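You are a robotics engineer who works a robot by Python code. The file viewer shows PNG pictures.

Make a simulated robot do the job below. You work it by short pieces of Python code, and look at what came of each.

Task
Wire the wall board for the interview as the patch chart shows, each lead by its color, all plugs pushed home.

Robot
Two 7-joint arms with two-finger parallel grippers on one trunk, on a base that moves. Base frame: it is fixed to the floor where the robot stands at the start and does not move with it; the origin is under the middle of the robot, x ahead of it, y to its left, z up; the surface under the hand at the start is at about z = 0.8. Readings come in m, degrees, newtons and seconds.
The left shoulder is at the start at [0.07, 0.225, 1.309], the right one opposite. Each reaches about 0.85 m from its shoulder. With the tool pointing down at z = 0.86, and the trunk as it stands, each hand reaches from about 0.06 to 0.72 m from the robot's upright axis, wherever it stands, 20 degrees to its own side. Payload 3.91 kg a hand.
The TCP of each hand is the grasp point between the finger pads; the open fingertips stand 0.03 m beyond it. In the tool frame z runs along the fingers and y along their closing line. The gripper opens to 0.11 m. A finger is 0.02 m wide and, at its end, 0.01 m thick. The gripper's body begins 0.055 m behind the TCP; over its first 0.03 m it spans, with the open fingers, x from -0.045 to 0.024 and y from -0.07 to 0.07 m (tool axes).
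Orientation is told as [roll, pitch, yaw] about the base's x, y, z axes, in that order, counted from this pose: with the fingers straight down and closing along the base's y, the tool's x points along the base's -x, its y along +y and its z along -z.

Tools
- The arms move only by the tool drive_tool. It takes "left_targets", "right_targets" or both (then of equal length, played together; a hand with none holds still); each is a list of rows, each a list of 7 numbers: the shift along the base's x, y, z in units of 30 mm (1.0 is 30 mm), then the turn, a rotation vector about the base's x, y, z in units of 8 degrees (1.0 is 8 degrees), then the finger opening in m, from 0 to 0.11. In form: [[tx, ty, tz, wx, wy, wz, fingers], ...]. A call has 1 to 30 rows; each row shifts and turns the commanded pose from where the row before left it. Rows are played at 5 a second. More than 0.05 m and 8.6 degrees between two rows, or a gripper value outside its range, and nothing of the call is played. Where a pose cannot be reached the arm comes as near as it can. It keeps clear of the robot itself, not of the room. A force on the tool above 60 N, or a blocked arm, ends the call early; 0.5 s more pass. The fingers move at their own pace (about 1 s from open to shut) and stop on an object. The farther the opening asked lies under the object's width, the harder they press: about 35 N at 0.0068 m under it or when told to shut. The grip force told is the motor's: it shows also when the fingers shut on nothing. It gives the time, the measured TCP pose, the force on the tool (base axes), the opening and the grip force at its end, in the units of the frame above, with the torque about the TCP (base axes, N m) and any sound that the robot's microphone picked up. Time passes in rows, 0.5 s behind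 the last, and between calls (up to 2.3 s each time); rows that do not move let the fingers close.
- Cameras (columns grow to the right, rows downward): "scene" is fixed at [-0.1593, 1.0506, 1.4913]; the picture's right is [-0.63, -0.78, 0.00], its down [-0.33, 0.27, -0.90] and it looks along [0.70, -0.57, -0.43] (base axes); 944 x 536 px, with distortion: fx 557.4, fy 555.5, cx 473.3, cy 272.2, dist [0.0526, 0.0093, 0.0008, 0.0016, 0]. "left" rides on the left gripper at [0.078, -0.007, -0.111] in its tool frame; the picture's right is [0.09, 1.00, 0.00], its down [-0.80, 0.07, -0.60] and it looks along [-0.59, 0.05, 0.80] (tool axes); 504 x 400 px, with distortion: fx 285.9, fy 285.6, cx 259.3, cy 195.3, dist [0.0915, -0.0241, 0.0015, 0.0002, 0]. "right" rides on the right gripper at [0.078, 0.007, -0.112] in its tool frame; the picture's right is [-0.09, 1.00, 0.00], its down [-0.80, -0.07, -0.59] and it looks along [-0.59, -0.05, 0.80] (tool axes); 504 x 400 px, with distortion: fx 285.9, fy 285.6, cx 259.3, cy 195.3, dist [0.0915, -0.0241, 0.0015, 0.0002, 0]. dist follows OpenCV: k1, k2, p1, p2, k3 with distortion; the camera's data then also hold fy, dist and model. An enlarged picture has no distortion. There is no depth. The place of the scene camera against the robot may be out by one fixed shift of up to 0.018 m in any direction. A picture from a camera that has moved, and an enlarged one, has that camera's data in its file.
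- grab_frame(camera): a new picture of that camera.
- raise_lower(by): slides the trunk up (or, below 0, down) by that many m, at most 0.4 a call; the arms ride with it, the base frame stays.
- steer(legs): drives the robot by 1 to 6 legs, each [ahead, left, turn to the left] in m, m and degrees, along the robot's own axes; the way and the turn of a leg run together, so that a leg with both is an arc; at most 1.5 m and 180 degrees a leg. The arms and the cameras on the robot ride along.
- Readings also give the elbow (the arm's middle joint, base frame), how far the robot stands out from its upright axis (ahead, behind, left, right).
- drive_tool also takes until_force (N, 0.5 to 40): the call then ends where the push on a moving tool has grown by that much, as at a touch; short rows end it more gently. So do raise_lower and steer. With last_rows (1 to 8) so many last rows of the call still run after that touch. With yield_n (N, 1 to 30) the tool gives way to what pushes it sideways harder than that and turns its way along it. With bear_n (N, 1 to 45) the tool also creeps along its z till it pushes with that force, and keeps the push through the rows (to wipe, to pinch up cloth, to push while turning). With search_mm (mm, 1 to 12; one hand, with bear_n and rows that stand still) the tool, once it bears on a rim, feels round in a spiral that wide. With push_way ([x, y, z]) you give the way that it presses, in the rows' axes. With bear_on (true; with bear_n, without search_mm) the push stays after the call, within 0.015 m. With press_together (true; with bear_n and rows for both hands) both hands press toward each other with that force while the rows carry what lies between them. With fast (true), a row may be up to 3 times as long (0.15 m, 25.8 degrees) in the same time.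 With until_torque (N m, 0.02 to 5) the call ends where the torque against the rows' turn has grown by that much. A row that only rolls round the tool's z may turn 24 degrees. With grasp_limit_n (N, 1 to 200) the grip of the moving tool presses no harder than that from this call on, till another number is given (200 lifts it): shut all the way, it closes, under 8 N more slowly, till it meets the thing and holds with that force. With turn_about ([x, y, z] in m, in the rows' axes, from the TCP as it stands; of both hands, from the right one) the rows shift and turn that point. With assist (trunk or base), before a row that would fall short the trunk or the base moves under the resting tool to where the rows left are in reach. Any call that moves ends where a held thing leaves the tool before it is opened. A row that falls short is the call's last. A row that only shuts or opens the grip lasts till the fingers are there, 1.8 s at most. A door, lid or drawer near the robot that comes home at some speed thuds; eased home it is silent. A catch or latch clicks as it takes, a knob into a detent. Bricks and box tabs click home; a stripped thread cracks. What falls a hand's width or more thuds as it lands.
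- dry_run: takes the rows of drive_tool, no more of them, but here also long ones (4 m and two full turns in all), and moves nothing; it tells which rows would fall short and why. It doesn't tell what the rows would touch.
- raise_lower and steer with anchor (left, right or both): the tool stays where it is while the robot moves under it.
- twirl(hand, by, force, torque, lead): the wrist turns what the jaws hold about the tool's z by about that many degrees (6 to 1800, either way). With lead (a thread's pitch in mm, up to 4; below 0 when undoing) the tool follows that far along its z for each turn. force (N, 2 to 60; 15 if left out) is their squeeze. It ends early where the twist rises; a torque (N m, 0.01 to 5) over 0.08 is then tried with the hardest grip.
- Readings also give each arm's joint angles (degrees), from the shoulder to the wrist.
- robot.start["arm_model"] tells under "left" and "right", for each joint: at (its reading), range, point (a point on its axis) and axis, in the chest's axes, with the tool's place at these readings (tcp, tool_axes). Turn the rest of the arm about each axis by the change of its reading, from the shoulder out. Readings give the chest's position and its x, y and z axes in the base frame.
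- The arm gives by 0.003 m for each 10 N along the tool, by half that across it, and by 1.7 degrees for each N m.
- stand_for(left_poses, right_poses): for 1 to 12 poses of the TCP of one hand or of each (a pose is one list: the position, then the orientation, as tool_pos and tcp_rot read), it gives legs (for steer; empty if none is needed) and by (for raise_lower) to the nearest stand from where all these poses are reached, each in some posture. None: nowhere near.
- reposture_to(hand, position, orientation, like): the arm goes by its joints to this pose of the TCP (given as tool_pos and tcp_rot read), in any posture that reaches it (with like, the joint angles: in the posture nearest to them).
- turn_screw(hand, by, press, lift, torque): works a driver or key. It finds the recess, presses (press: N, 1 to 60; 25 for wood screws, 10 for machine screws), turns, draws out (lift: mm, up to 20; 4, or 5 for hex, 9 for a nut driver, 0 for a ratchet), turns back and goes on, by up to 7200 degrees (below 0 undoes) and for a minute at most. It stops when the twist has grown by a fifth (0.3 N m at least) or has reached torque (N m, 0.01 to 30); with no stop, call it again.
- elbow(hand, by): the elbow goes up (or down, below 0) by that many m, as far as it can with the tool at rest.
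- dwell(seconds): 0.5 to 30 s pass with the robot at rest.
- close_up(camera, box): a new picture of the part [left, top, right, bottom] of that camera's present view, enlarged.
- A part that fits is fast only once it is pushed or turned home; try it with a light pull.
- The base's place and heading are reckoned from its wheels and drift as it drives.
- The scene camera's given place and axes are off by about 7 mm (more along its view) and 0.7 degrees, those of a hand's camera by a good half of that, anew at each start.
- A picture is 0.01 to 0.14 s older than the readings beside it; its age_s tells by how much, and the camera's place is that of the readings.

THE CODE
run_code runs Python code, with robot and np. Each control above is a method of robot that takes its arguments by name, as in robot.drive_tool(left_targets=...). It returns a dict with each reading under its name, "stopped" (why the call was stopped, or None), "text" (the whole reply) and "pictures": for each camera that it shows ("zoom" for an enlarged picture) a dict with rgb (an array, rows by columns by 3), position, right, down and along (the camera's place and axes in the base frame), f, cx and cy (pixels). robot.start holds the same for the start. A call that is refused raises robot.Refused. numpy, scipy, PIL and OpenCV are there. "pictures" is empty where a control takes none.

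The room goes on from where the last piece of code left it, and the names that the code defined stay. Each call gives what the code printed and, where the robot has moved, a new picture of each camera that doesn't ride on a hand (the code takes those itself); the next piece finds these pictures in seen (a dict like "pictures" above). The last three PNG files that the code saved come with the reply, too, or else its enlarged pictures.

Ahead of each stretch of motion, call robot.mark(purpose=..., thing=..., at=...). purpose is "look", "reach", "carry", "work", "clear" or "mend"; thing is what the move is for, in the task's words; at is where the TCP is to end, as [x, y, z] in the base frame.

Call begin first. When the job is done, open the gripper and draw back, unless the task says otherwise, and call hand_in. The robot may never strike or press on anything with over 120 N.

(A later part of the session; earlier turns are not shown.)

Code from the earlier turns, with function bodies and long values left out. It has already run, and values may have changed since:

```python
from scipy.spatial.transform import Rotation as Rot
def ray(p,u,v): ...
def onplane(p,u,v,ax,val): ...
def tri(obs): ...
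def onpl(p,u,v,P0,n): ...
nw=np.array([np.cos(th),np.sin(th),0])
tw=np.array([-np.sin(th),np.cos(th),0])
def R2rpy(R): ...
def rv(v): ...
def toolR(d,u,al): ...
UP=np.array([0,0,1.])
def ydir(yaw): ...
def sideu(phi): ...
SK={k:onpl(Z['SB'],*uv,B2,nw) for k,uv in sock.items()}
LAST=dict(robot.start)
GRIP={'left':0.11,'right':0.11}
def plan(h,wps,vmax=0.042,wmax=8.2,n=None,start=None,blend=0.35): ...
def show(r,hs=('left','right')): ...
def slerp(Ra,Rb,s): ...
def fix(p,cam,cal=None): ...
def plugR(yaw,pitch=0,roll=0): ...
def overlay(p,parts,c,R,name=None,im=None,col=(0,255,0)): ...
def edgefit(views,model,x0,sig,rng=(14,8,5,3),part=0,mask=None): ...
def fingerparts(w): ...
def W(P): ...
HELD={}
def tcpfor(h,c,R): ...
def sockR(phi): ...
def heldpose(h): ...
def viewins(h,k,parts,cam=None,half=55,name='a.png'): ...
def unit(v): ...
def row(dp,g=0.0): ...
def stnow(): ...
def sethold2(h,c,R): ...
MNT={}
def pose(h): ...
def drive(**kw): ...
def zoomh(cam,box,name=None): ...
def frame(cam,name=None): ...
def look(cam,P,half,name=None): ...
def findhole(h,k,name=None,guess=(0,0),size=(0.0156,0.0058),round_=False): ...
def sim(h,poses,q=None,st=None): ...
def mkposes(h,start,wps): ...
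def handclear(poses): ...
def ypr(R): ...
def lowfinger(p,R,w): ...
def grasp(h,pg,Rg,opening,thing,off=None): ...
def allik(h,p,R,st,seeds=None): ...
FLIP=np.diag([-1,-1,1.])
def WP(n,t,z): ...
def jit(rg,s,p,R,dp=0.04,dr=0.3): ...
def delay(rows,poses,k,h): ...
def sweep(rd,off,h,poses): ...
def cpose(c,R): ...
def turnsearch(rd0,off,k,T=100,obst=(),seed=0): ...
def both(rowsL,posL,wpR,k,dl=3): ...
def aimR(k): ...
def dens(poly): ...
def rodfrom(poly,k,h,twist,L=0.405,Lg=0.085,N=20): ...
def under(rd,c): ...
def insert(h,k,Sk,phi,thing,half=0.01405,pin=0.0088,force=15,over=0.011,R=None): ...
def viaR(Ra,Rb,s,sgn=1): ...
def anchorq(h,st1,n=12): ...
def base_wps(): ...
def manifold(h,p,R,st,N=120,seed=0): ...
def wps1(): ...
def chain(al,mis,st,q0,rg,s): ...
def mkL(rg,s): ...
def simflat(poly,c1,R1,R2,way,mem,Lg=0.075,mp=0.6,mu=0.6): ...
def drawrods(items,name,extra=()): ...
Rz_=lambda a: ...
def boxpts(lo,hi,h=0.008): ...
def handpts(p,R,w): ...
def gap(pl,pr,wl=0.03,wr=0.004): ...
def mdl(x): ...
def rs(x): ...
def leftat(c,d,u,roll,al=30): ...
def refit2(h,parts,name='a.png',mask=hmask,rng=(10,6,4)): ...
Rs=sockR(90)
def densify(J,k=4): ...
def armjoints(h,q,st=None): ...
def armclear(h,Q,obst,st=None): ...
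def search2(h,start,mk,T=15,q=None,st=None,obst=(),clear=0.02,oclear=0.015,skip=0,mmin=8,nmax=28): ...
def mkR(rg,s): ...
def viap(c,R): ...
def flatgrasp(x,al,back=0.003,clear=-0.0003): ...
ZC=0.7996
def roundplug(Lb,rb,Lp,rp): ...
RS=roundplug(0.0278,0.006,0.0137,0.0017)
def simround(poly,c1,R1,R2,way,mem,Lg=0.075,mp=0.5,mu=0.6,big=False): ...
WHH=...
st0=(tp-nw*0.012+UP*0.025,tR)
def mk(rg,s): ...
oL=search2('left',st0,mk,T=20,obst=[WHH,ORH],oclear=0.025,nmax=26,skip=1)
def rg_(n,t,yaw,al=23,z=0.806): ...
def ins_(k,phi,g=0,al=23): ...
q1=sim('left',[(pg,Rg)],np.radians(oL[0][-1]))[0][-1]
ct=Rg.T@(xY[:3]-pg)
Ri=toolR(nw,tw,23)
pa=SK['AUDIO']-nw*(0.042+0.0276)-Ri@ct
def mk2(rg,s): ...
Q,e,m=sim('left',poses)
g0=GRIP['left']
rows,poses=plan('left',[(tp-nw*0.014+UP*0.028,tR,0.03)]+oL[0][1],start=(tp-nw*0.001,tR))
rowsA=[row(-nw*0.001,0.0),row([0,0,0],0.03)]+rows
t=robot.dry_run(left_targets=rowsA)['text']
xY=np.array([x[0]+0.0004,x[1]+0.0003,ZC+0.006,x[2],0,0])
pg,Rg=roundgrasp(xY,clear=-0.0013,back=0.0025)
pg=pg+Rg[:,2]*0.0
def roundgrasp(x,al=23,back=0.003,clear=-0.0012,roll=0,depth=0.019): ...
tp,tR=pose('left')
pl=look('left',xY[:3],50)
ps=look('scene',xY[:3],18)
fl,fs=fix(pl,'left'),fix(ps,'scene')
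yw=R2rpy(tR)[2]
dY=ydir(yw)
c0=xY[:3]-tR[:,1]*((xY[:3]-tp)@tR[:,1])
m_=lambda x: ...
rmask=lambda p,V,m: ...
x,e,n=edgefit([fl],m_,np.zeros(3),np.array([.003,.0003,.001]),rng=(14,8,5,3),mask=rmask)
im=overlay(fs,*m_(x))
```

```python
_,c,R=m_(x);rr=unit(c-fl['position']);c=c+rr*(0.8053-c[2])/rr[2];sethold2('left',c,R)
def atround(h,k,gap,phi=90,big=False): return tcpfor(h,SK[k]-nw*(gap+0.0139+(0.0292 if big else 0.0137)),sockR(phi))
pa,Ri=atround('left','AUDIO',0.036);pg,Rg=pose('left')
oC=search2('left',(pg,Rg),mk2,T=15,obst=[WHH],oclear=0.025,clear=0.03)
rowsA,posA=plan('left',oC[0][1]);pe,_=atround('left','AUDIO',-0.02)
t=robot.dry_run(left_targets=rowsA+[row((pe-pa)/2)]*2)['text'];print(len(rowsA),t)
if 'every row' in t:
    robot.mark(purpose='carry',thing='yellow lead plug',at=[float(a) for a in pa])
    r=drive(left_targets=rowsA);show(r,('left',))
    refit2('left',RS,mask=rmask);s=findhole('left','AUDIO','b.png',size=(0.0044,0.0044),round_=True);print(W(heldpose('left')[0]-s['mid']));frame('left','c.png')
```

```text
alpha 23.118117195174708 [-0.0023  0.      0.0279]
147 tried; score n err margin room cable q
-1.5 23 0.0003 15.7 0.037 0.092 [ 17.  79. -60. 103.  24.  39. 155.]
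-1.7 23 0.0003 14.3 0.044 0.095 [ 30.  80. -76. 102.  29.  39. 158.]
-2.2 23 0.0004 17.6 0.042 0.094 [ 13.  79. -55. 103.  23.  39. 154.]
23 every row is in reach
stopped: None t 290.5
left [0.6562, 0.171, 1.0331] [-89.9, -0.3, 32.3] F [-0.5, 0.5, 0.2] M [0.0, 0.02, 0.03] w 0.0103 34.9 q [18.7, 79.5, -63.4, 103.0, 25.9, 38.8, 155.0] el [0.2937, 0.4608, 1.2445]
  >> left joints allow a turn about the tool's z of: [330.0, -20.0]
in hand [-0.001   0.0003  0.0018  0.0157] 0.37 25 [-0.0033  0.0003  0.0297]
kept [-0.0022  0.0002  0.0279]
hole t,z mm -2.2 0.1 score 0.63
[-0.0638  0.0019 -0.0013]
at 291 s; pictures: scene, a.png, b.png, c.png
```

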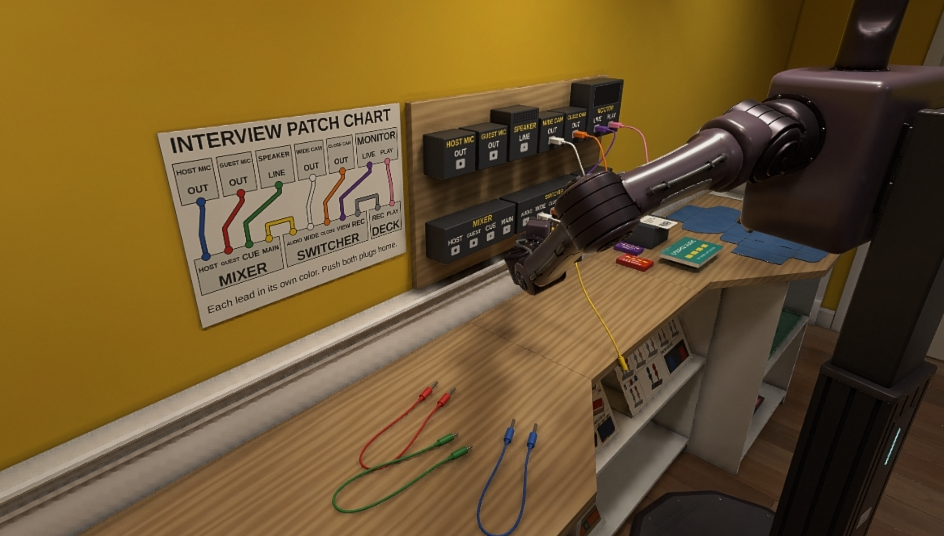

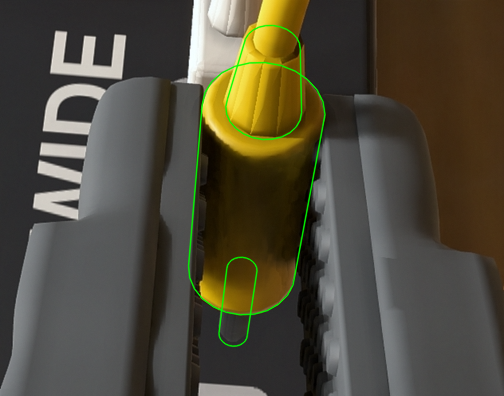

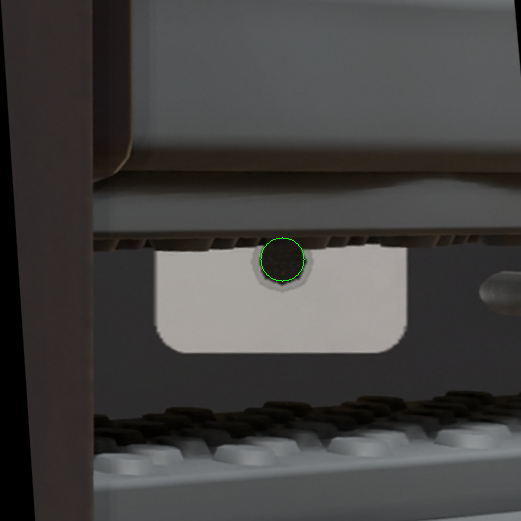

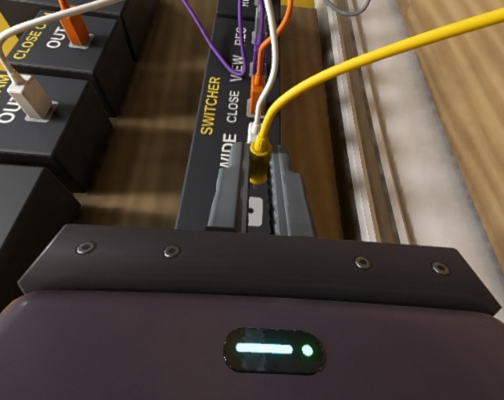

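```python
r=insert('left','AUDIO',s['mid']+tw*0.0004-UP*0.0002,90,'yellow lead plug into AUDIO',half=0.0139,pin=0.0137)
frame('left','a.png');ps=zoomh('scene',[545,280,675,390],'b.png');viewins('left','AUDIO',RS,name='c.png');
```

```text
stopped: stopped in row 19 (left hand): the force on the tool changed by as much as was asked; the commanded pose now lies on the row's line, as far along as the tool got t 295.4
left [0.7057, 0.1789, 1.0354] [-89.9, 0.0, 31.5] F [-5.5, -0.5, -0.5] M [-0.01, 0.01, -0.08] w 0.0103 35.0 q [24.5, 72.9, -60.6, 93.7, 17.2, 42.3, 155.7] el [0.3107, 0.4472, 1.2144]
  >> left joints allow a turn about the tool's z of: [340.0, -20.0] | heard: snap | stopped in row 19 (left hand): the force on the tool changed by as much as was asked; the commanded pose now lies on the row's line, as far along as the tool got
rel [-0.015   0.0014 -0.0001] home at -0.0139 F [-5.5097  0.3789 -0.5   ]
at 295 s; pictures: scene, a.png, b.png, c.png
```

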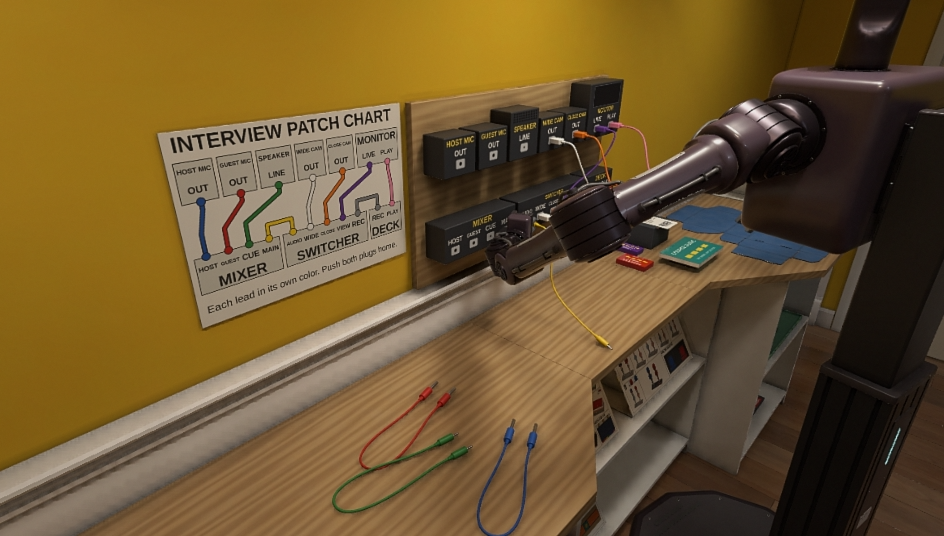

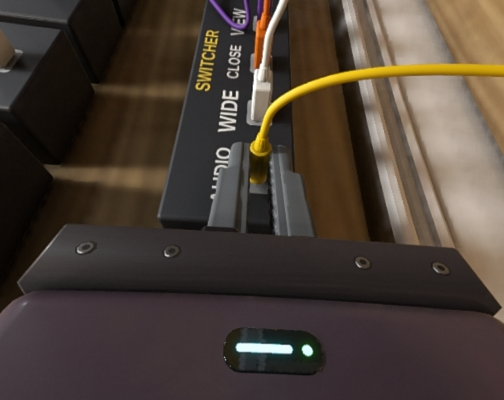

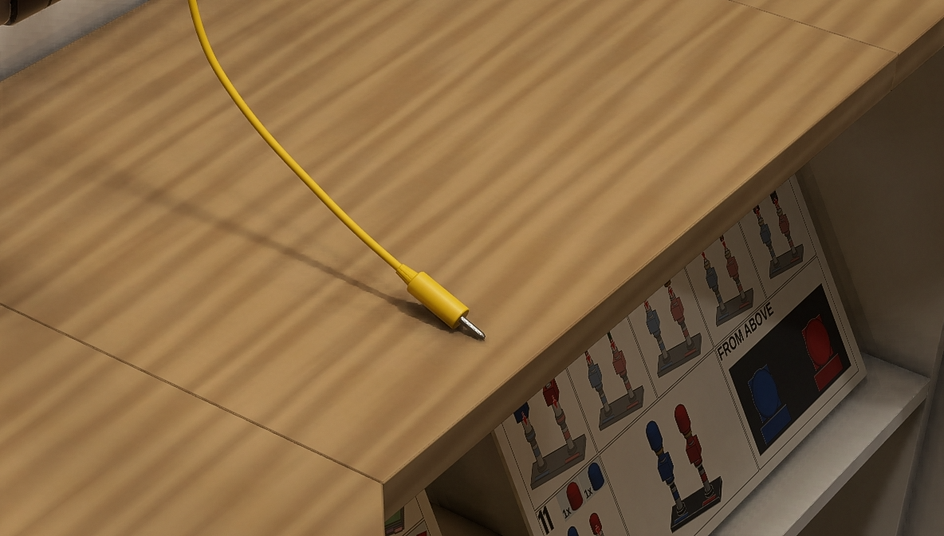

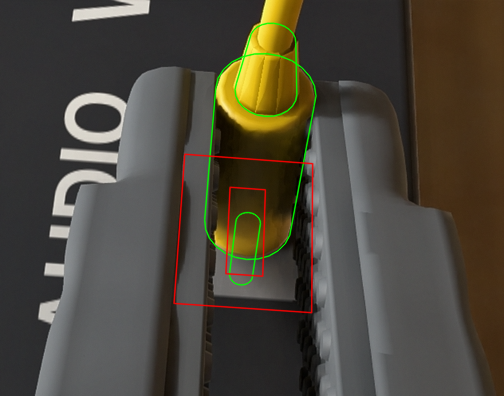

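```python
fs=fix(ps,'scene');tip=onplane(fs,484,337,2,ZC+0.0025);foot=WP(0.68,0.038,0);yw0=np.degrees(np.arctan2(*(tip-foot)[1::-1]));print(W(tip),yw0)
def tipmodel(parts,Lt,zt):
    return lambda x:(parts,np.r_[x[:2],ZC+zt]-plugR(x[2],x[3])[:,0]*Lt,plugR(x[2],x[3]))
m_=tipmodel(RS,0.026,0.0022)
pz=look('scene',tip+UP*0.008+nw*0.02,16);fz=fix(pz,'scene')
x,e,n=edgefit([fz],m_,np.array([*tip[:2],yw0,20]),np.array([.003,.003,3,6]),rng=(30,20,12,6));print(x,e,n);overlay(fz,*m_(x),'a.png');_,c,R=m_(x);print(W(c));xY=np.array([*c,x[2],x[3],0]);dY=ydir(x[2])
nrm=np.cross(UP,dY);YEH=np.array([SK['AUDIO']-nw*0.038,WP(0.685,0.038,1.025),WP(0.665,0.038,0.98)]+[onpl(fs,*uv,c,nrm) for uv in((192,0),(215,60),(265,135),(330,205),(398,265))]);print(W(YEH).round(3).tolist())
```

```text
[0.4844 0.0557 0.8021] -176.05580548509013
[   0.4717    0.1315 -164.6124   25.4222] 0.28820504344450415 44
[0.5099 0.0576 0.813 ]
[[0.714, 0.04, 1.035], [0.685, 0.038, 1.025], [0.665, 0.038, 0.98], [0.646, 0.073, 0.927], [0.632, 0.071, 0.899], [0.603, 0.068, 0.868], [0.566, 0.064, 0.843], [0.53, 0.06, 0.823]]
at 295 s; pictures: a.png
```

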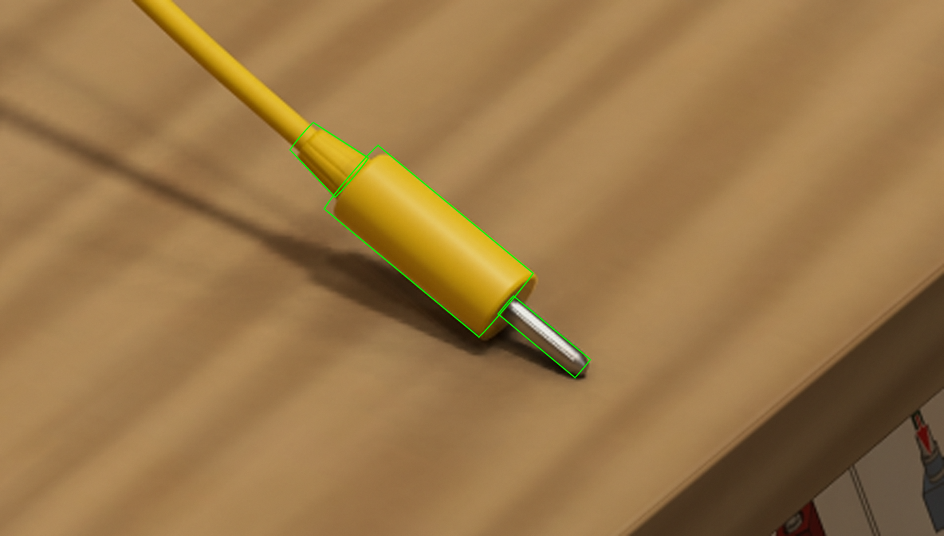

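```python
x,e,n=edgefit([fz],lambda x:m_([x[0],x[1],-175,x[2]]),np.array([*tip[:2],21]),np.array([.003,.003,6]),rng=(20,12,6));_,c,R=m_([x[0],x[1],-175,x[2]]);xY=np.array([*c,-175,x[2],0]);dY=ydir(-175);print(xY,e)
nrm=np.cross(UP,dY);YEH=np.array([SK['AUDIO']-nw*0.038,WP(0.685,0.038,1.025),WP(0.668,0.038,0.98)]+[onpl(fs,*uv,c,nrm) for uv in((192,0),(215,60),(265,135),(330,205),(398,265))]);print(W(YEH).round(3).tolist())
pg,Rg=roundgrasp(xY,26,back=0.002,depth=0.0235);pre=pg+UP*0.04+dY*0.012
tp,tR=pose('left');st0=(tp-nw*0.023+tw*0.05,tR);print(np.degrees(Rot.from_matrix(Rg@tR.T).as_rotvec()),viaR(tR,Rg,1,1)[1])
def mk(rg,s):
    a=jit(rg,s,WP(0.57,0.14,1.0),viaR(tR,Rg,0.35,1)[0],0.025,0.25);b=jit(rg,s,pre+UP*0.025+dY*0.015+tw*0.03,viaR(tR,Rg,0.85,1)[0],0.012,0.12)
    return [(a[0],a[1],0.03),(b[0],b[1],0.03),(pre,Rg,0.03)]
oL=search2('left',st0,mk,T=20,obst=[WHH,YEH],oclear=0.02,nmax=26)
```

```text
[   0.496     0.1338    0.8098 -175.       17.8323    0.    ] 0.5288471924266883
[[0.714, 0.04, 1.035], [0.685, 0.038, 1.025], [0.668, 0.038, 0.98], [0.666, 0.042, 0.909], [0.649, 0.043, 0.883], [0.616, 0.046, 0.855], [0.575, 0.049, 0.833], [0.534, 0.052, 0.818]]
[-29.0837 115.1591 117.4452] 198.97535436473234
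140 tried; score n err margin room cable q
-17.2 27 0.0002 6.1 0.037 0.034 [ 59.  54. -89. 114. -78. -19. -25.]
-21.9 28 0.0003 6.3 0.036 0.034 [ 59.  54. -89. 114. -78. -19. -25.]
-25.2 27 0.0003 0.0 0.038 0.034 [ 48.  53. -76. 113. -84. -23. -26.]
at 295 s; pictures: none, as the robot has not moved
```

```python
def letgo(h,phi,wps,thing,target,opening=0.026,out=(0.022,0.05),purpose='reach',go=True):
    tp,tR=pose(h);u=sideu(phi);back=float(np.clip(-np.array(LAST[h+'_contact_force'])@nw*0.00019,0,0.002));tp=tp-nw*back;g=GRIP[h];GRIP[h]=opening
    rows,poses=plan(h,[(tp-nw*out[0]+u*out[1],tR,opening)]+wps,start=(tp,tR));GRIP[h]=g
    head=[row(-nw*back,opening)]
    Q,e,m=sim(h,poses);t=robot.dry_run(**{h+'_targets':rows[:30]})['text'];print(len(rows),round(e,4),m.min().round(),t,{k:v for k,v in handclear(poses[1:]).items() if v[0]<0.04})
    if not go or 'every row' not in t or len(rows)>30:return None
    robot.mark(purpose='clear',thing=thing[0],at=[float(a) for a in poses[2][0]])
    drive(**{h+'_targets':head})
    robot.mark(purpose=purpose,thing=thing[1],at=[float(a) for a in target])
    r=drive(**{h+'_targets':rows});show(r,(h,));return r
r=letgo('left',90,oL[0][1],('yellow lead plug','yellow lead second plug'),pg)
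if r:
    pl=look('left',xY[:3],55);ps=look('scene',xY[:3],18);fl,fs=fix(pl,'left'),fix(ps,'scene');frame('left','c.png')
    x,e,n=edgefit([fl,fs],lambda x:(RS,x[:3],plugR(*x[3:])),xY[:5],np.array([.003,.003,.002,6,4]),rng=(20,14,8,5,3));print(x,xY,e,n);overlay(fl,RS,x[:3],plugR(*x[3:]),'a.png');overlay(fs,RS,x[:3],plugR(*x[3:]),'b.png')
```

```text
28 0.0002 6.0 every row is in reach {'boxes': (0.036, 0)}
stopped: None t 302.9
left [0.4893, 0.1345, 0.8751] [0.0, -8.9, -175.4] F [0.8, -0.6, 0.3] M [-0.02, 0.02, 0.01] w 0.0299 0.1 q [64.8, 54.4, -96.0, 115.3, -75.1, -16.4, -23.3] el [0.4276, 0.3942, 1.2213]
  >> left joints allow a turn about the tool's z of: [150.0, -190.0]
[   0.4964    0.1324    0.8101 -173.742    10.0168] [   0.496     0.1338    0.8098 -175.       17.8323    0.    ] 0.5216110451425306 82
at 303 s; pictures: scene, c.png, a.png, b.png
```

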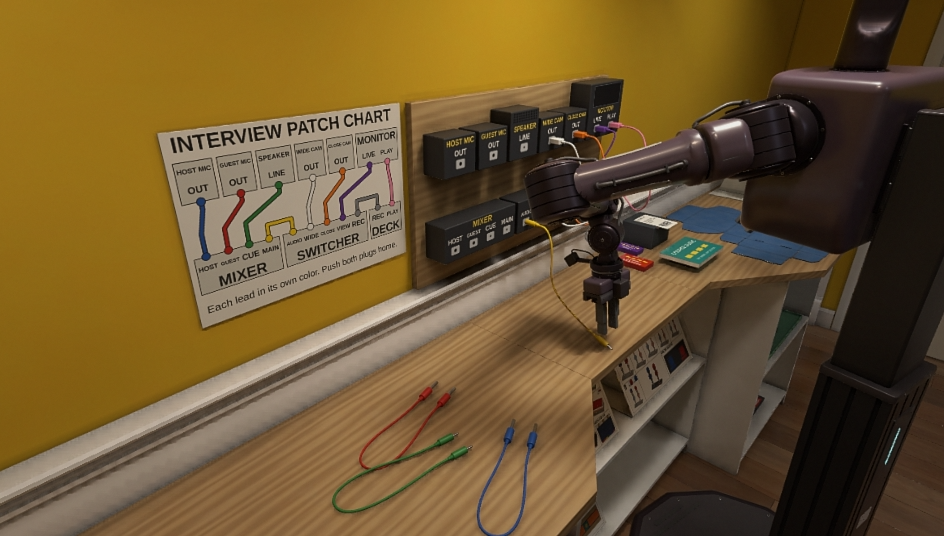

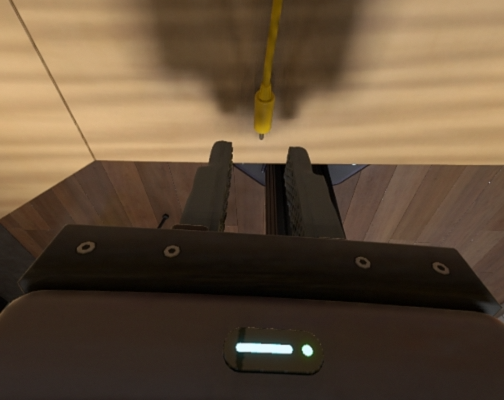

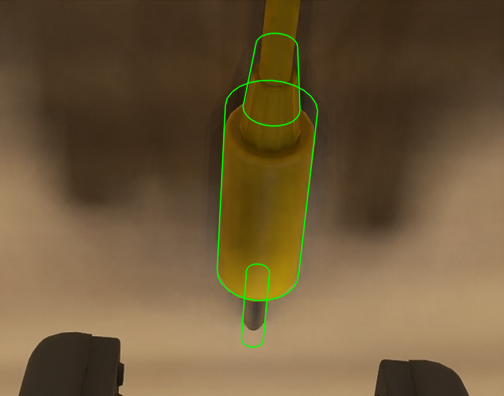

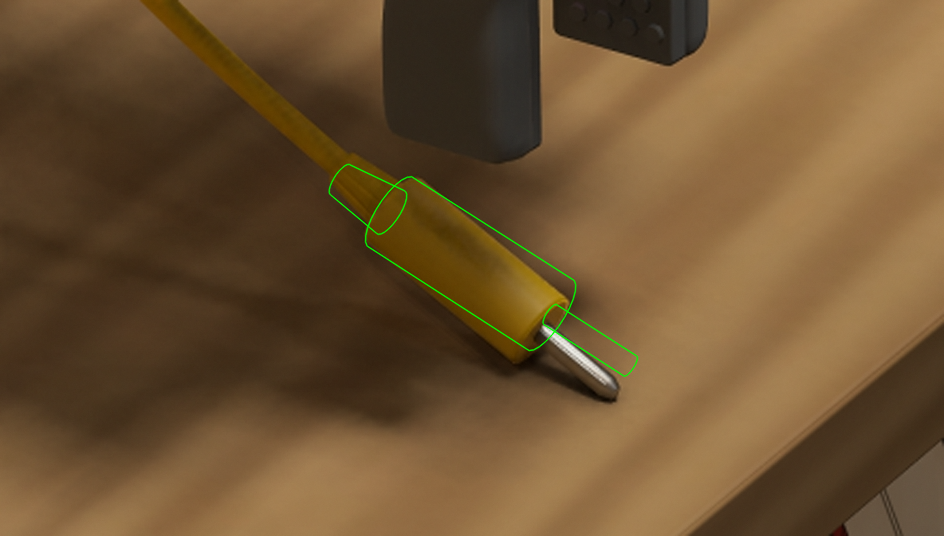

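```python
def axis2(va,vb):
    ns=[np.cross(ray(f,*a)[1],ray(f,*b)[1]) for f,a,b in(va,vb)];d=unit(np.cross(*ns));f,a,b=va
    if d@(ray(f,*b)[1]-ray(f,*a)[1])<0:d=-d
    return d,np.degrees(np.arctan2(d[1],d[0])),np.degrees(-np.arcsin(d[2]))
d_,yw,pit=axis2((fl,(277,76),(254,324)),(fs,(343,165),(611,392)));print(yw,pit)
tipc,e=tri([(fl,254,322),(fs,610,391)]);print(W(tipc),e,W(onplane(fl,254,322,2,ZC+0.0022)))
tipc=onplane(fl,254,322,2,ZC+0.0022);c=tipc-d_*0.026
x,e,n=edgefit([fl],lambda x:(RS,c+d_*x[0]+np.cross(UP,ydir(yw))*x[1],plugR(yw,pit)),np.zeros(2),np.array([.001,.001]),rng=(5,3));print(x,e,n);c=c+d_*x[0]+np.cross(UP,ydir(yw))*x[1]
overlay(fl,RS,c,plugR(yw,pit),'a.png')
xs,e,n=edgefit([fs],lambda x:(RS,c+fs['right']*x[0]+fs['down']*x[1],plugR(yw,pit+x[2])),np.zeros(3),np.array([.002,.002,2]),rng=(14,8,5));print(xs,e,n);overlay(fs,RS,c+fs['right']*xs[0]+fs['down']*xs[1],plugR(yw,pit+xs[2]),'b.png');
```

```text
-173.6011674073871 19.76995044000809
[0.4852 0.0536 0.8011] [0.0011, 0.0011] [0.4847 0.053  0.8018]
[-0.001  -0.0002] 0.3488448680115241 61
[-0.0016  0.0012 -0.9698] 0.13379867183266728 43
at 303 s; pictures: a.png, b.png
```

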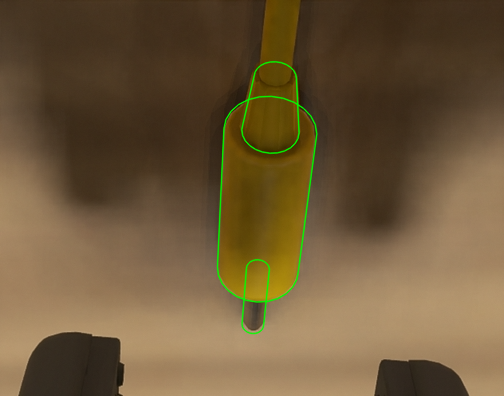

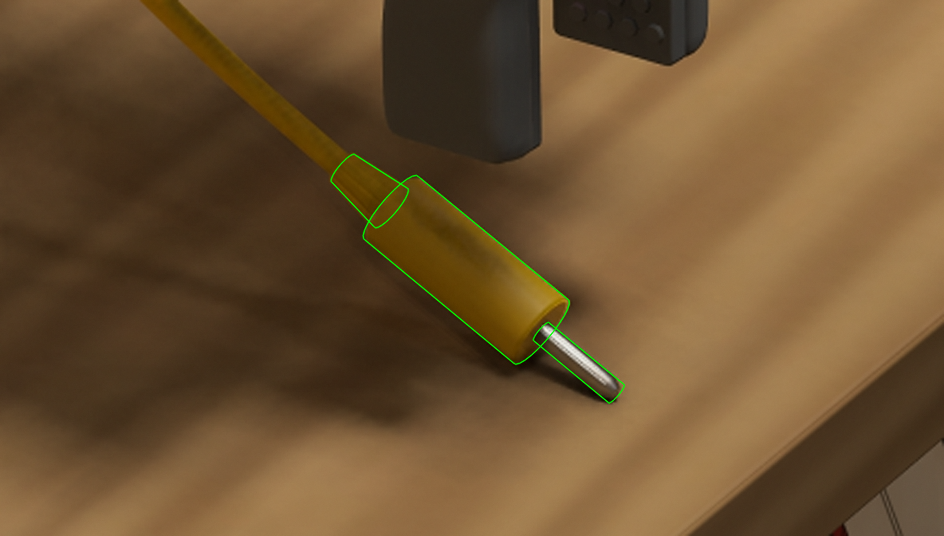

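```python
xY=np.array([*c,yw,19.0,0]);dY=ydir(yw);pg,Rg=roundgrasp(xY,26,back=0.002,depth=0.0225,clear=0.0005)
r=grasp('left',pg,Rg,0.026,'yellow lead second plug')
sethold2('left',xY[:3],plugR(*xY[3:]));refit2('left',RS,mask=rmask)
ps=look('scene',xY[:3],18);fs=fix(ps,'scene');c,R=heldpose('left')
xs,e,n=edgefit([fs],lambda x:(RS,c+fs['right']*x[0]+fs['down']*x[1],R@rv([0,np.radians(x[2]),0])),np.array([-.0016,.0012,0]),np.array([.002,.002,0.01]),rng=(14,8,5),mask=lambda p,V,m:V[0]>0.01);print(xs,e,n);im=overlay(fs,RS,c+fs['right']*xs[0]+fs['down']*xs[1],R);overlay(fs,fingerparts(0.0115),pose('left')[0]+fs['right']*xs[0]+fs['down']*xs[1],pose('left')[1],'b.png',im,(255,0,0))
pa,Ri=atround('left','MAIN',0.036);pg,Rg=pose('left');print(viaR(Rg,Ri,1,-1)[1])
def mk2(rg,s):
    a=jit(rg,s,pg+UP*0.05+tw*0.01,viaR(Rg,Ri,0.12,-1)[0],0.006,0.05);b=jit(rg,s,WP(0.56,0.13,0.97),viaR(Rg,Ri,0.55,-1)[0],0.02,0.3);c=jit(rg,s,pa-nw*0.025+tw*0.02,viaR(Rg,Ri,0.94,-1)[0],0.006,0.05)
    return [(*a,0),(*b,0),(*c,0),(pa,Ri,0)]
oC=search2('left',(pg,Rg),mk2,T=15,obst=[WHH,YEH[:3]],oclear=0.02,clear=0.03,nmax=30)
rowsA,posA=plan('left',oC[0][1]);ct=HELD['left'][0];print([round(float(np.linalg.norm(p+R@ct-(R@HELD['left'][1])[:,0]*0.05-YEH[1])),2) for p,R in posA]);print(len(rowsA),robot.dry_run(left_targets=rowsA[:30])['text'])
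```

```text
stopped: None t 305.1
left [0.4995, 0.1335, 0.8346] [0.1, -7.1, -173.7] F [0.9, 1.7, 0.4] M [0.0, 0.0, 0.01] w 0.0102 35.1 q [60.7, 52.1, -97.6, 108.7, -68.6, -20.2, -27.2] el [0.4296, 0.384, 1.2075]
  >> left joints allow a turn about the tool's z of: [150.0, -200.0]
target [0.5    0.1328 0.8339] [   0.       -7.     -173.6012] est [0.4999 0.133  0.834 ]
alpha 26.00983208826927 [-0.0017  0.      0.0234]
in hand [-0.0011  0.0003  0.001   0.0229] 0.48 25 [-0.0028  0.0003  0.0244]
kept [-0.0021  0.0002  0.0232]
[-0.0035  0.0004 -0.    ] 1.1284899277905005 13
-202.35516455845206
108 tried; score n err margin room cable q
-4.1 28 0.0003 16.5 0.034 0.031 [-22.  49.  15.  97. -41.  43. 121.]
-12.4 27 0.0003 5.7 0.062 0.031 [ 39.  84. -91.  97.  41.  43. 166.]
-12.9 28 0.0002 5.9 0.062 0.031 [ 37.  84. -88.  97.  41.  43. 166.]
[0.23, 0.22, 0.21, 0.2, 0.2, 0.21, 0.21, 0.21, 0.22, 0.22, 0.23, 0.23, 0.23, 0.24, 0.24, 0.23, 0.23, 0.22, 0.2, 0.19, 0.17, 0.16, 0.14, 0.13, 0.11, 0.1, 0.09, 0.09]
28 every row is in reach
at 305 s; pictures: scene, a.png, b.png
```

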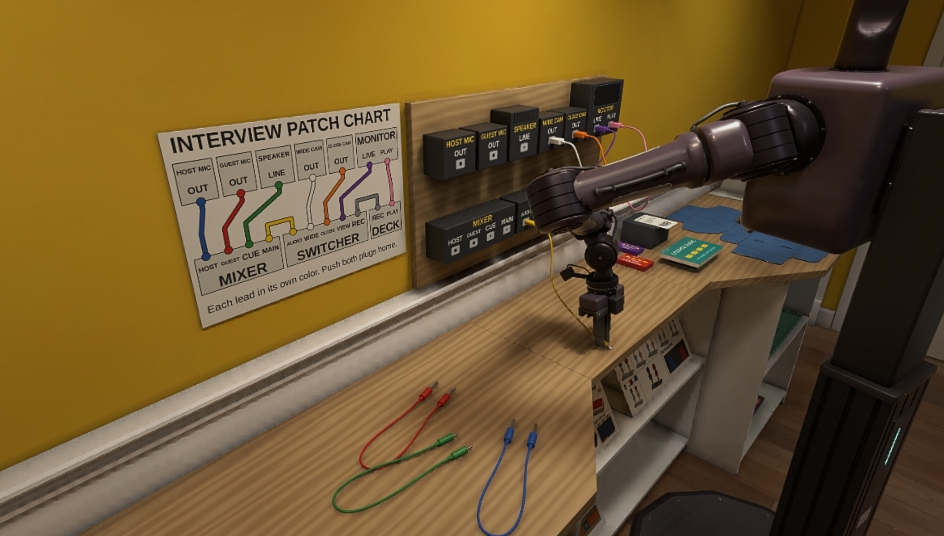

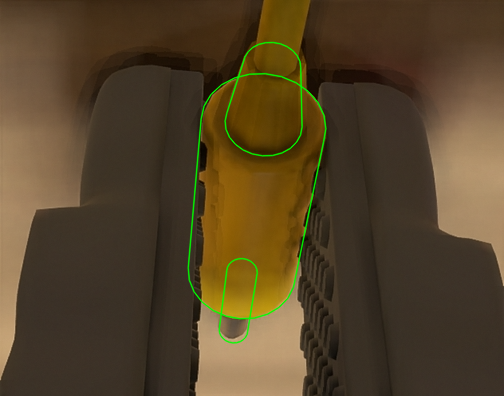

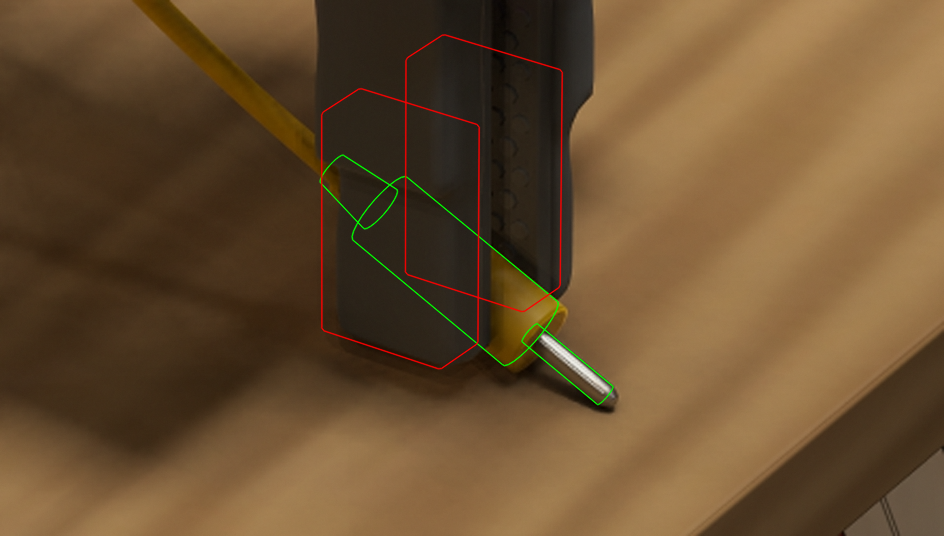

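```python
ct=HELD['left'][0];HELD['left']=(ct+unit(ct-MNT['left'][0])*0.001,HELD['left'][1])
robot.mark(purpose='carry',thing='yellow lead second plug',at=[float(a) for a in pa])
r=drive(left_targets=rowsA);show(r,('left',))
refit2('left',RS,mask=rmask);s=findhole('left','MAIN','b.png',size=(0.0046,0.0046),round_=True);print(W(heldpose('left')[0]-s['mid']));frame('left','c.png')
```

```text
stopped: None t 311.3
left [0.6457, 0.2394, 1.0351] [-89.9, 0.1, 35.1] F [-0.7, -0.6, -0.6] M [0.02, -0.01, 0.01] w 0.0102 35.2 q [-23.8, 50.1, 14.9, 98.2, -38.1, 43.6, 122.7] el [0.202, 0.4105, 1.125]
  >> left joints allow a turn about the tool's z of: [330.0, -70.0]
in hand [-0.0009  0.0001  0.0018  0.0177] 0.31 26 [-0.0035  0.0003  0.0259]
kept [-0.0025  0.0003  0.0241]
hole t,z mm -0.7 -0.1 score 0.74
[-0.0629  0.0001 -0.0001]
at 311 s; pictures: scene, a.png, b.png, c.png
```

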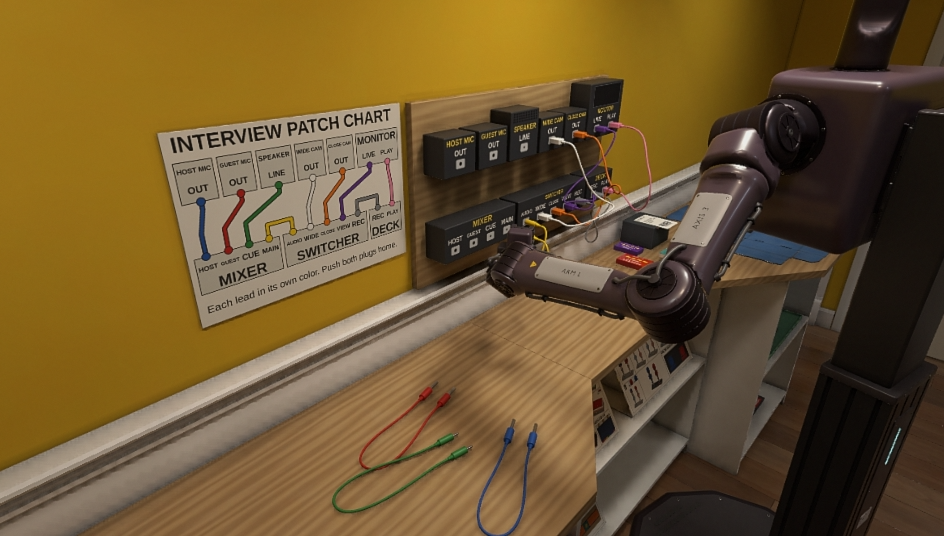

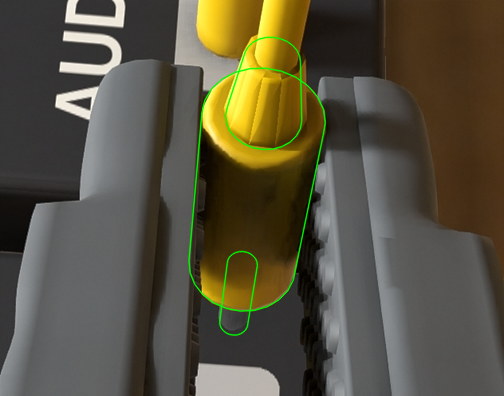

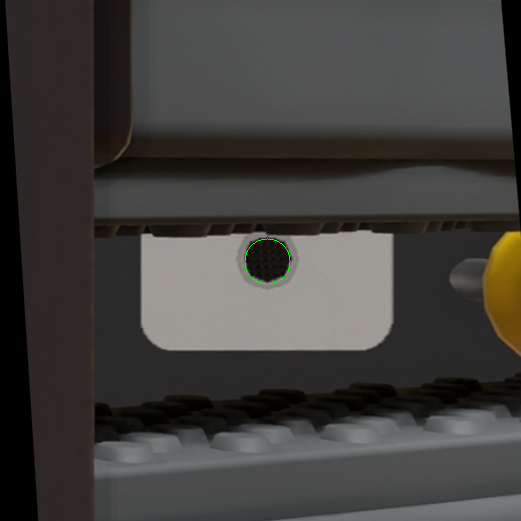

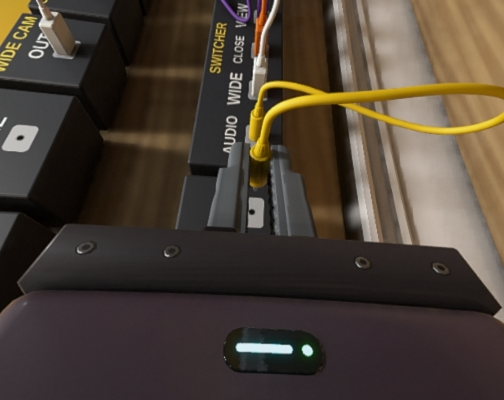

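```python
r=insert('left','MAIN',s['mid']+tw*0.0006,90,'yellow lead plug into MAIN',half=0.0139,pin=0.0137)
frame('left','a.png');SG=zoomh('scene',[320,380,480,520],'b.png');SX=zoomh('scene',[350,445,420,485],'c.png')
```

```text
stopped: stopped in row 18 (left hand): the force on the tool changed by as much as was asked; the commanded pose now lies on the row's line, as far along as the tool got t 315.4
left [0.6954, 0.2468, 1.0351] [-90.2, 0.2, 34.6] F [-6.0, 0.9, 2.5] M [-0.05, -0.1, -0.09] w 0.0102 35.1 q [-8.7, 52.3, 4.3, 87.8, -39.7, 45.0, 122.6] el [0.252, 0.4089, 1.1236]
  >> left joints allow a turn about the tool's z of: [330.0, -70.0] | heard: snap | stopped in row 18 (left hand): the force on the tool changed by as much as was asked; the commanded pose now lies on the row's line, as far along as the tool got
rel [-0.0135 -0.0002  0.    ] home at -0.0139 F [-5.7812  1.8404  2.5   ]
at 315 s; pictures: scene, a.png, b.png, c.png
```

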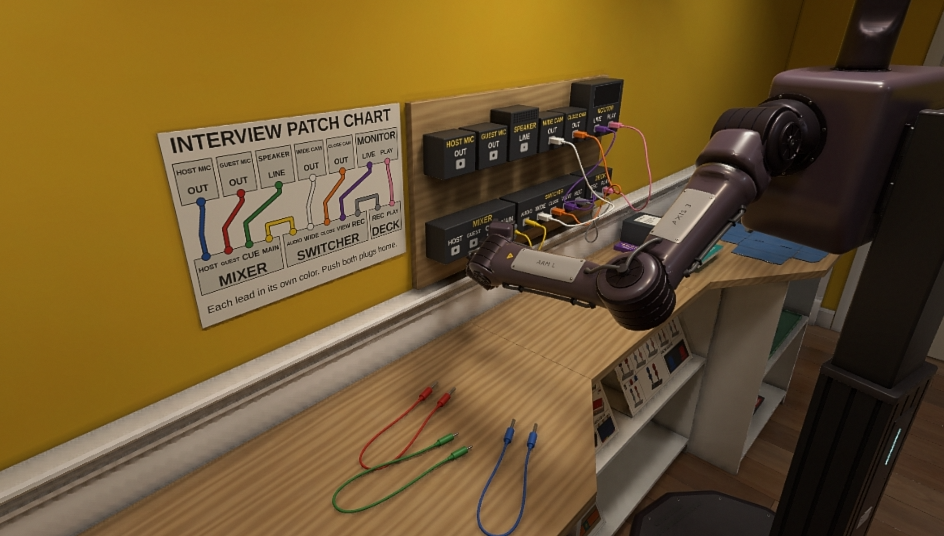

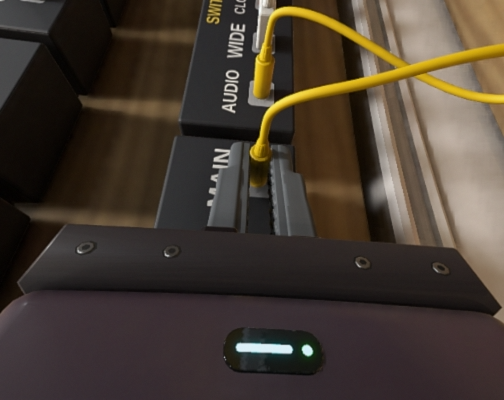

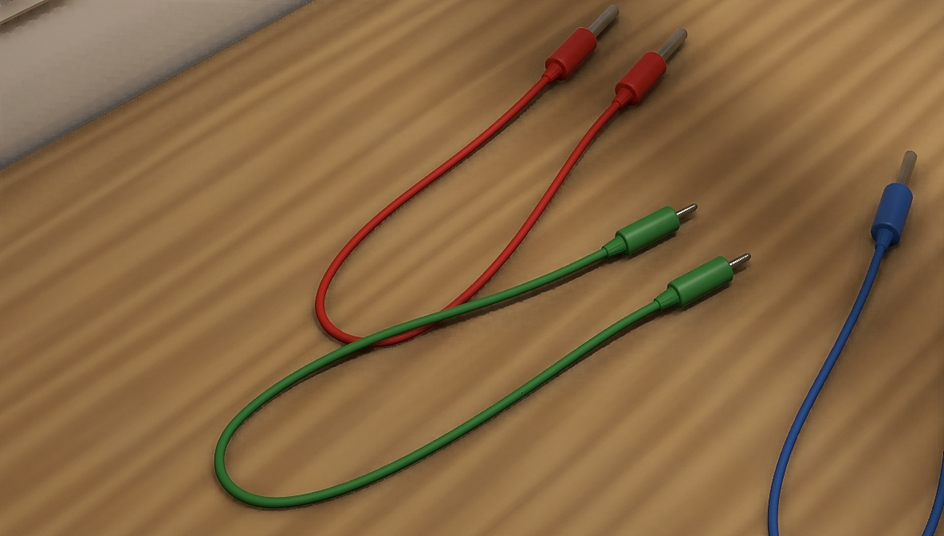

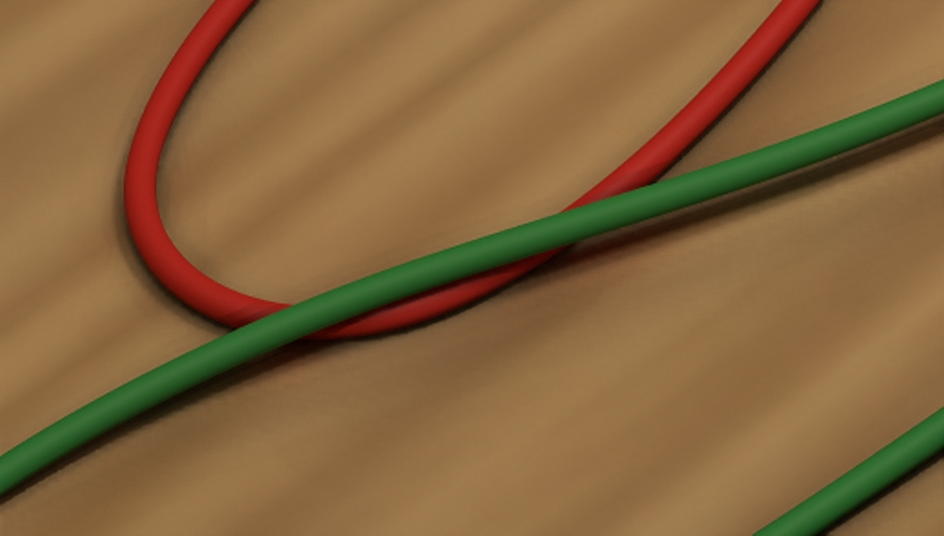

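```python
fg=fix(SG,'scene')
uvs=[(606,251),(540,283),(460,310),(380,336),(300,374),(245,415),(219,460),(235,492),(280,503),(350,487),(440,440),(530,385),(600,337),(658,304)];zs=[.006,.005,.006,.006,.003,.002,.002,.002,.002,.002,.002,.002,.004,.006]
GRP=np.array([onplane(fg,*uv,2,ZC+z) for uv,z in zip(uvs,zs)]);print(W(GRP).round(3).tolist(),np.linalg.norm(np.diff(GRP,axis=0),axis=1).sum())
XG={}
for nm,ur,uf,ut in(('B',(623,243),(675,217),(696,207)),('A',(676,295),(728,267),(749,256))):
    a,b,c=[onplane(fg,*u,2,ZC+0.006) for u in(ur,uf,ut)];yw=np.degrees(np.arctan2(*(c-a)[1::-1]))
    x,e,n=edgefit([fg],lambda x:(RS,np.r_[x[:2],ZC+0.006],plugR(x[2])),np.array([*((a+b)/2)[:2],yw]),np.array([.002,.002,3]),rng=(8,5,3));XG[nm]=np.array([*x[:2],ZC+0.006,x[2],0,0]);print(nm,W(XG[nm][:3]),XG[nm],e)
YEH=np.array([WP(*a) for a in[(0.714,0.04,1.035),(0.69,0.04,1.025),(0.68,0.06,0.96),(0.69,0.09,0.90),(0.67,0.08,0.87),(0.64,0.075,0.90),(0.655,0.10,0.97),(0.69,0.113,1.025),(0.714,0.113,1.035)]])
items=[];TC=0.2;c1=XG['B'][:3]+UP*0.0016;R1=plugR(XG['B'][3]);R2=plugR(XG['A'][3]);k='CUE'
for H in(None,(0.50,0.22,1.24),(0.50,0.08,1.24),(0.50,0.0,1.22)):
  for Lg,mem in((0.08,0.3),(0.095,0.7)):
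    way=[(c1+UP*0.08,slerp(R1,Rs,0.15))]+([(WP(0.56,0.35,1.0),slerp(R1,Rs,0.7))] if H is None else[(WP(0.54,0.42,1.17),slerp(R1,Rs,0.7)),(WP(*H),Rs)])+[(SK[k]-nw*0.10,Rs),(SK[k]-nw*0.014,Rs)]
    rd=simround(GRP+UP*0.0016,c1,R1,R2,way,mem,Lg=Lg,mu=0.5);c,R=rd.plug();t=f'{H} {Lg} {W(c).round(3)} {ypr(R)}';print(t);items.append((t,rd))
drawrods(items,'a.png',[YEH,WHH])
```

```text
[[0.555, 0.54, 0.806], [0.563, 0.573, 0.805], [0.576, 0.608, 0.806], [0.589, 0.641, 0.806], [0.599, 0.676, 0.803], [0.599, 0.704, 0.802], [0.587, 0.725, 0.802], [0.57, 0.73, 0.802], [0.552, 0.721, 0.802], [0.538, 0.698, 0.802], [0.531, 0.659, 0.802], [0.525, 0.614, 0.802], [0.522, 0.577, 0.804], [0.516, 0.548, 0.806]] 0.41191779029613623
B [0.5492 0.518  0.8056] [  0.4601   0.5986   0.8056 -91.5237   0.       0.    ] 1.293288432788535
A [0.5113 0.5249 0.8056] [  0.4215   0.5993   0.8056 -91.0384   0.       0.    ] 0.6779418526727192
None 0.08 [0.529 0.461 0.806] [127.   2.  68.]
None 0.095 [0.525 0.448 0.807] [126.   8.  81.]
(0.5, 0.22, 1.24) 0.08 [0.483 0.38  0.805] [124.  -0.  74.]
(0.5, 0.22, 1.24) 0.095 [0.479 0.369 0.805] [138.   1.  86.]
(0.5, 0.08, 1.24) 0.08 [0.465 0.261 0.805] [134.  -0.  89.]
(0.5, 0.08, 1.24) 0.095 [0.452 0.244 0.805] [154.  -0.  91.]
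(0.5, 0.0, 1.22) 0.08 [0.458 0.209 0.805] [148.  -0.  94.]
(0.5, 0.0, 1.22) 0.095 [0.447 0.192 0.805] [171.  -0.  90.]
at 315 s; pictures: a.png
```

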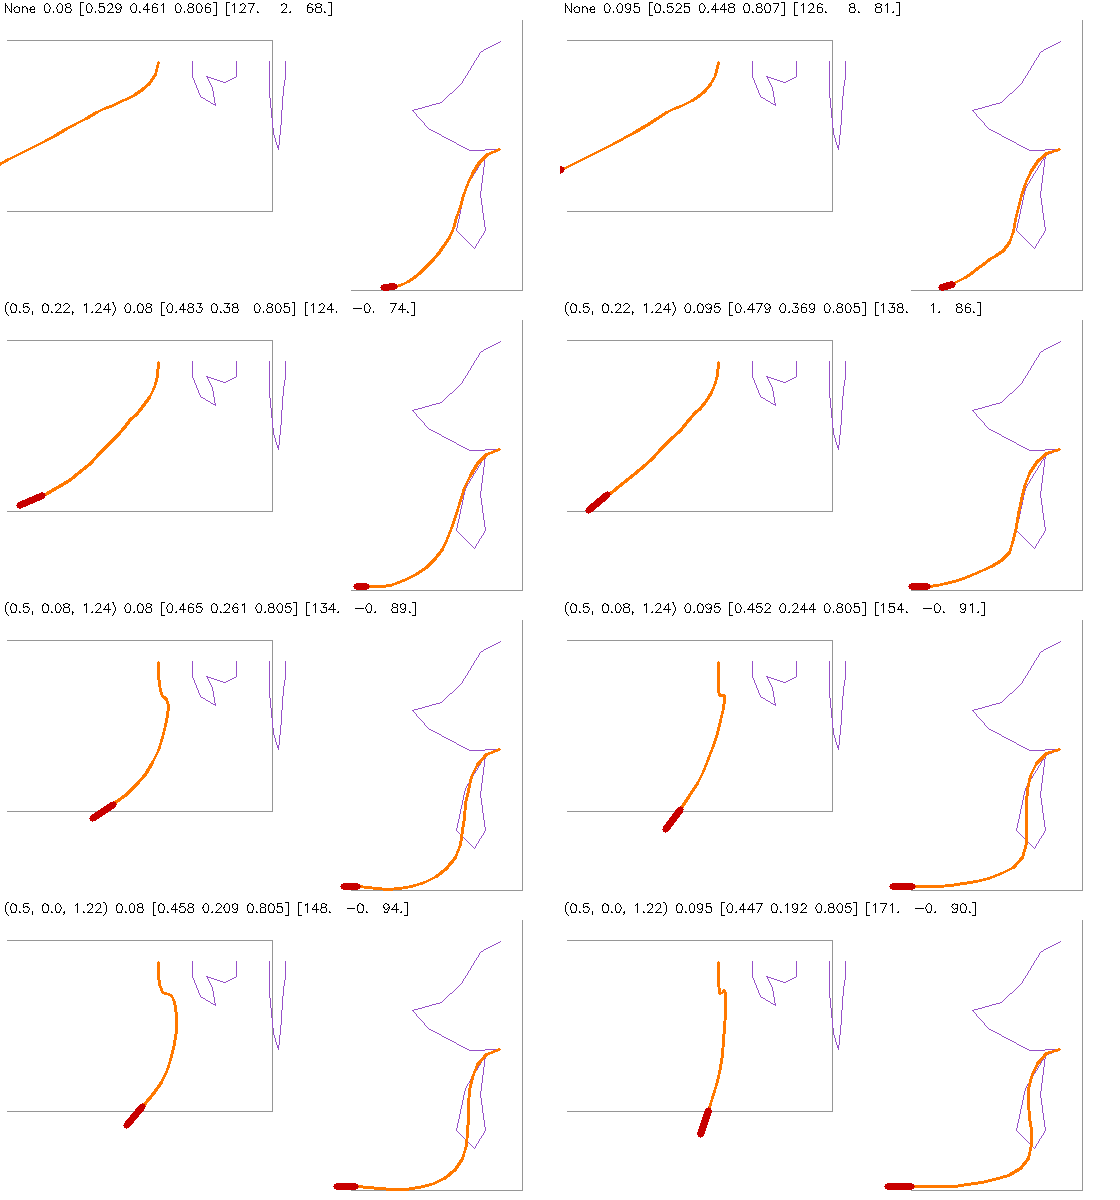

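```python
def chain2(c2,yaw2,k,al=23,flip=0,phi=90,sgn=-1,big=False):
    x=np.array([*c2,yaw2,3,0]);pg,Rg=roundgrasp(x,al);F=FLIP if flip else np.eye(3);Rg=Rg@F
    Ri=toolR(nw,sideu(phi),al)@F;pi=SK[k]-nw*(0.067+(0.016 if big else 0))-0.027*Ri[:,2]
    sols=allik('left',pg,Rg,stnow(),[np.radians(a) for a in([70,30,-105,85,-55,5,-100],[90,70,-130,90,-30,20,-120],[50,80,-90,100,-60,-20,-130],[50,80,-90,100,-60,-20,60],[20,60,-30,100,-70,-70,20])])
    out=[]
    for m,q in sols[:3]:
        P=mkposes('left',(pg,Rg),[(pg+UP*0.06,viaR(Rg,Ri,0.12,sgn)[0],0),((pg+pi)/2+UP*0.03-nw*0.03,viaR(Rg,Ri,0.45,sgn)[0],0),(pi-nw*0.05+tw*0.08-UP*0.04,viaR(Rg,Ri,0.8,sgn)[0],0),(pi,Ri,0)])
        Q,e,mm=sim('left',P,np.radians(q));out.append((m,q,len(P),round(e,4),round(mm.min()),np.degrees(Q[-1]).round().astype(int).tolist()))
    return out
for o in chain2(WP(0.527,0.455,0.806),126,'SPK'):print('plain',o)
for phi in(45,90):
    for o in chain2(WP(0.527,0.455,0.806),126,'SPK',35,1,phi,1):print('flip',phi,o)
```

```text
plain (22, [48, 83, -90, 83, -61, -15, -139], 36, np.float64(0.0002), 6, [113, 103, -127, 119, 1, 38, 166])
plain (22, [47, 83, -89, 83, -61, -16, -139], 36, np.float64(0.0003), 6, [112, 103, -126, 119, 1, 38, 166])
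plain (22, [42, 83, -83, 83, -62, -16, -140], 36, np.float64(0.0003), 5, [108, 102, -122, 119, 3, 38, 167])
flip 45 (11, [48, 75, -88, 79, -73, -26, 47], 18, np.float64(0.0002), 8, [79, 96, -62, 132, -47, 6, -19])
flip 45 (7, [30, 74, -65, 78, -76, -31, 44], 18, np.float64(0.0002), 9, [56, 99, -42, 132, -43, 7, -18])
flip 90 (11, [48, 75, -88, 79, -73, -26, 47], 19, np.float64(0.0003), 12, [83, 105, -104, 128, 14, 21, -12])
flip 90 (7, [30, 74, -65, 78, -76, -31, 44], 19, np.float64(0.0003), 10, [62, 104, -87, 128, 20, 21, -10])
at 315 s; pictures: none, as the robot has not moved
```

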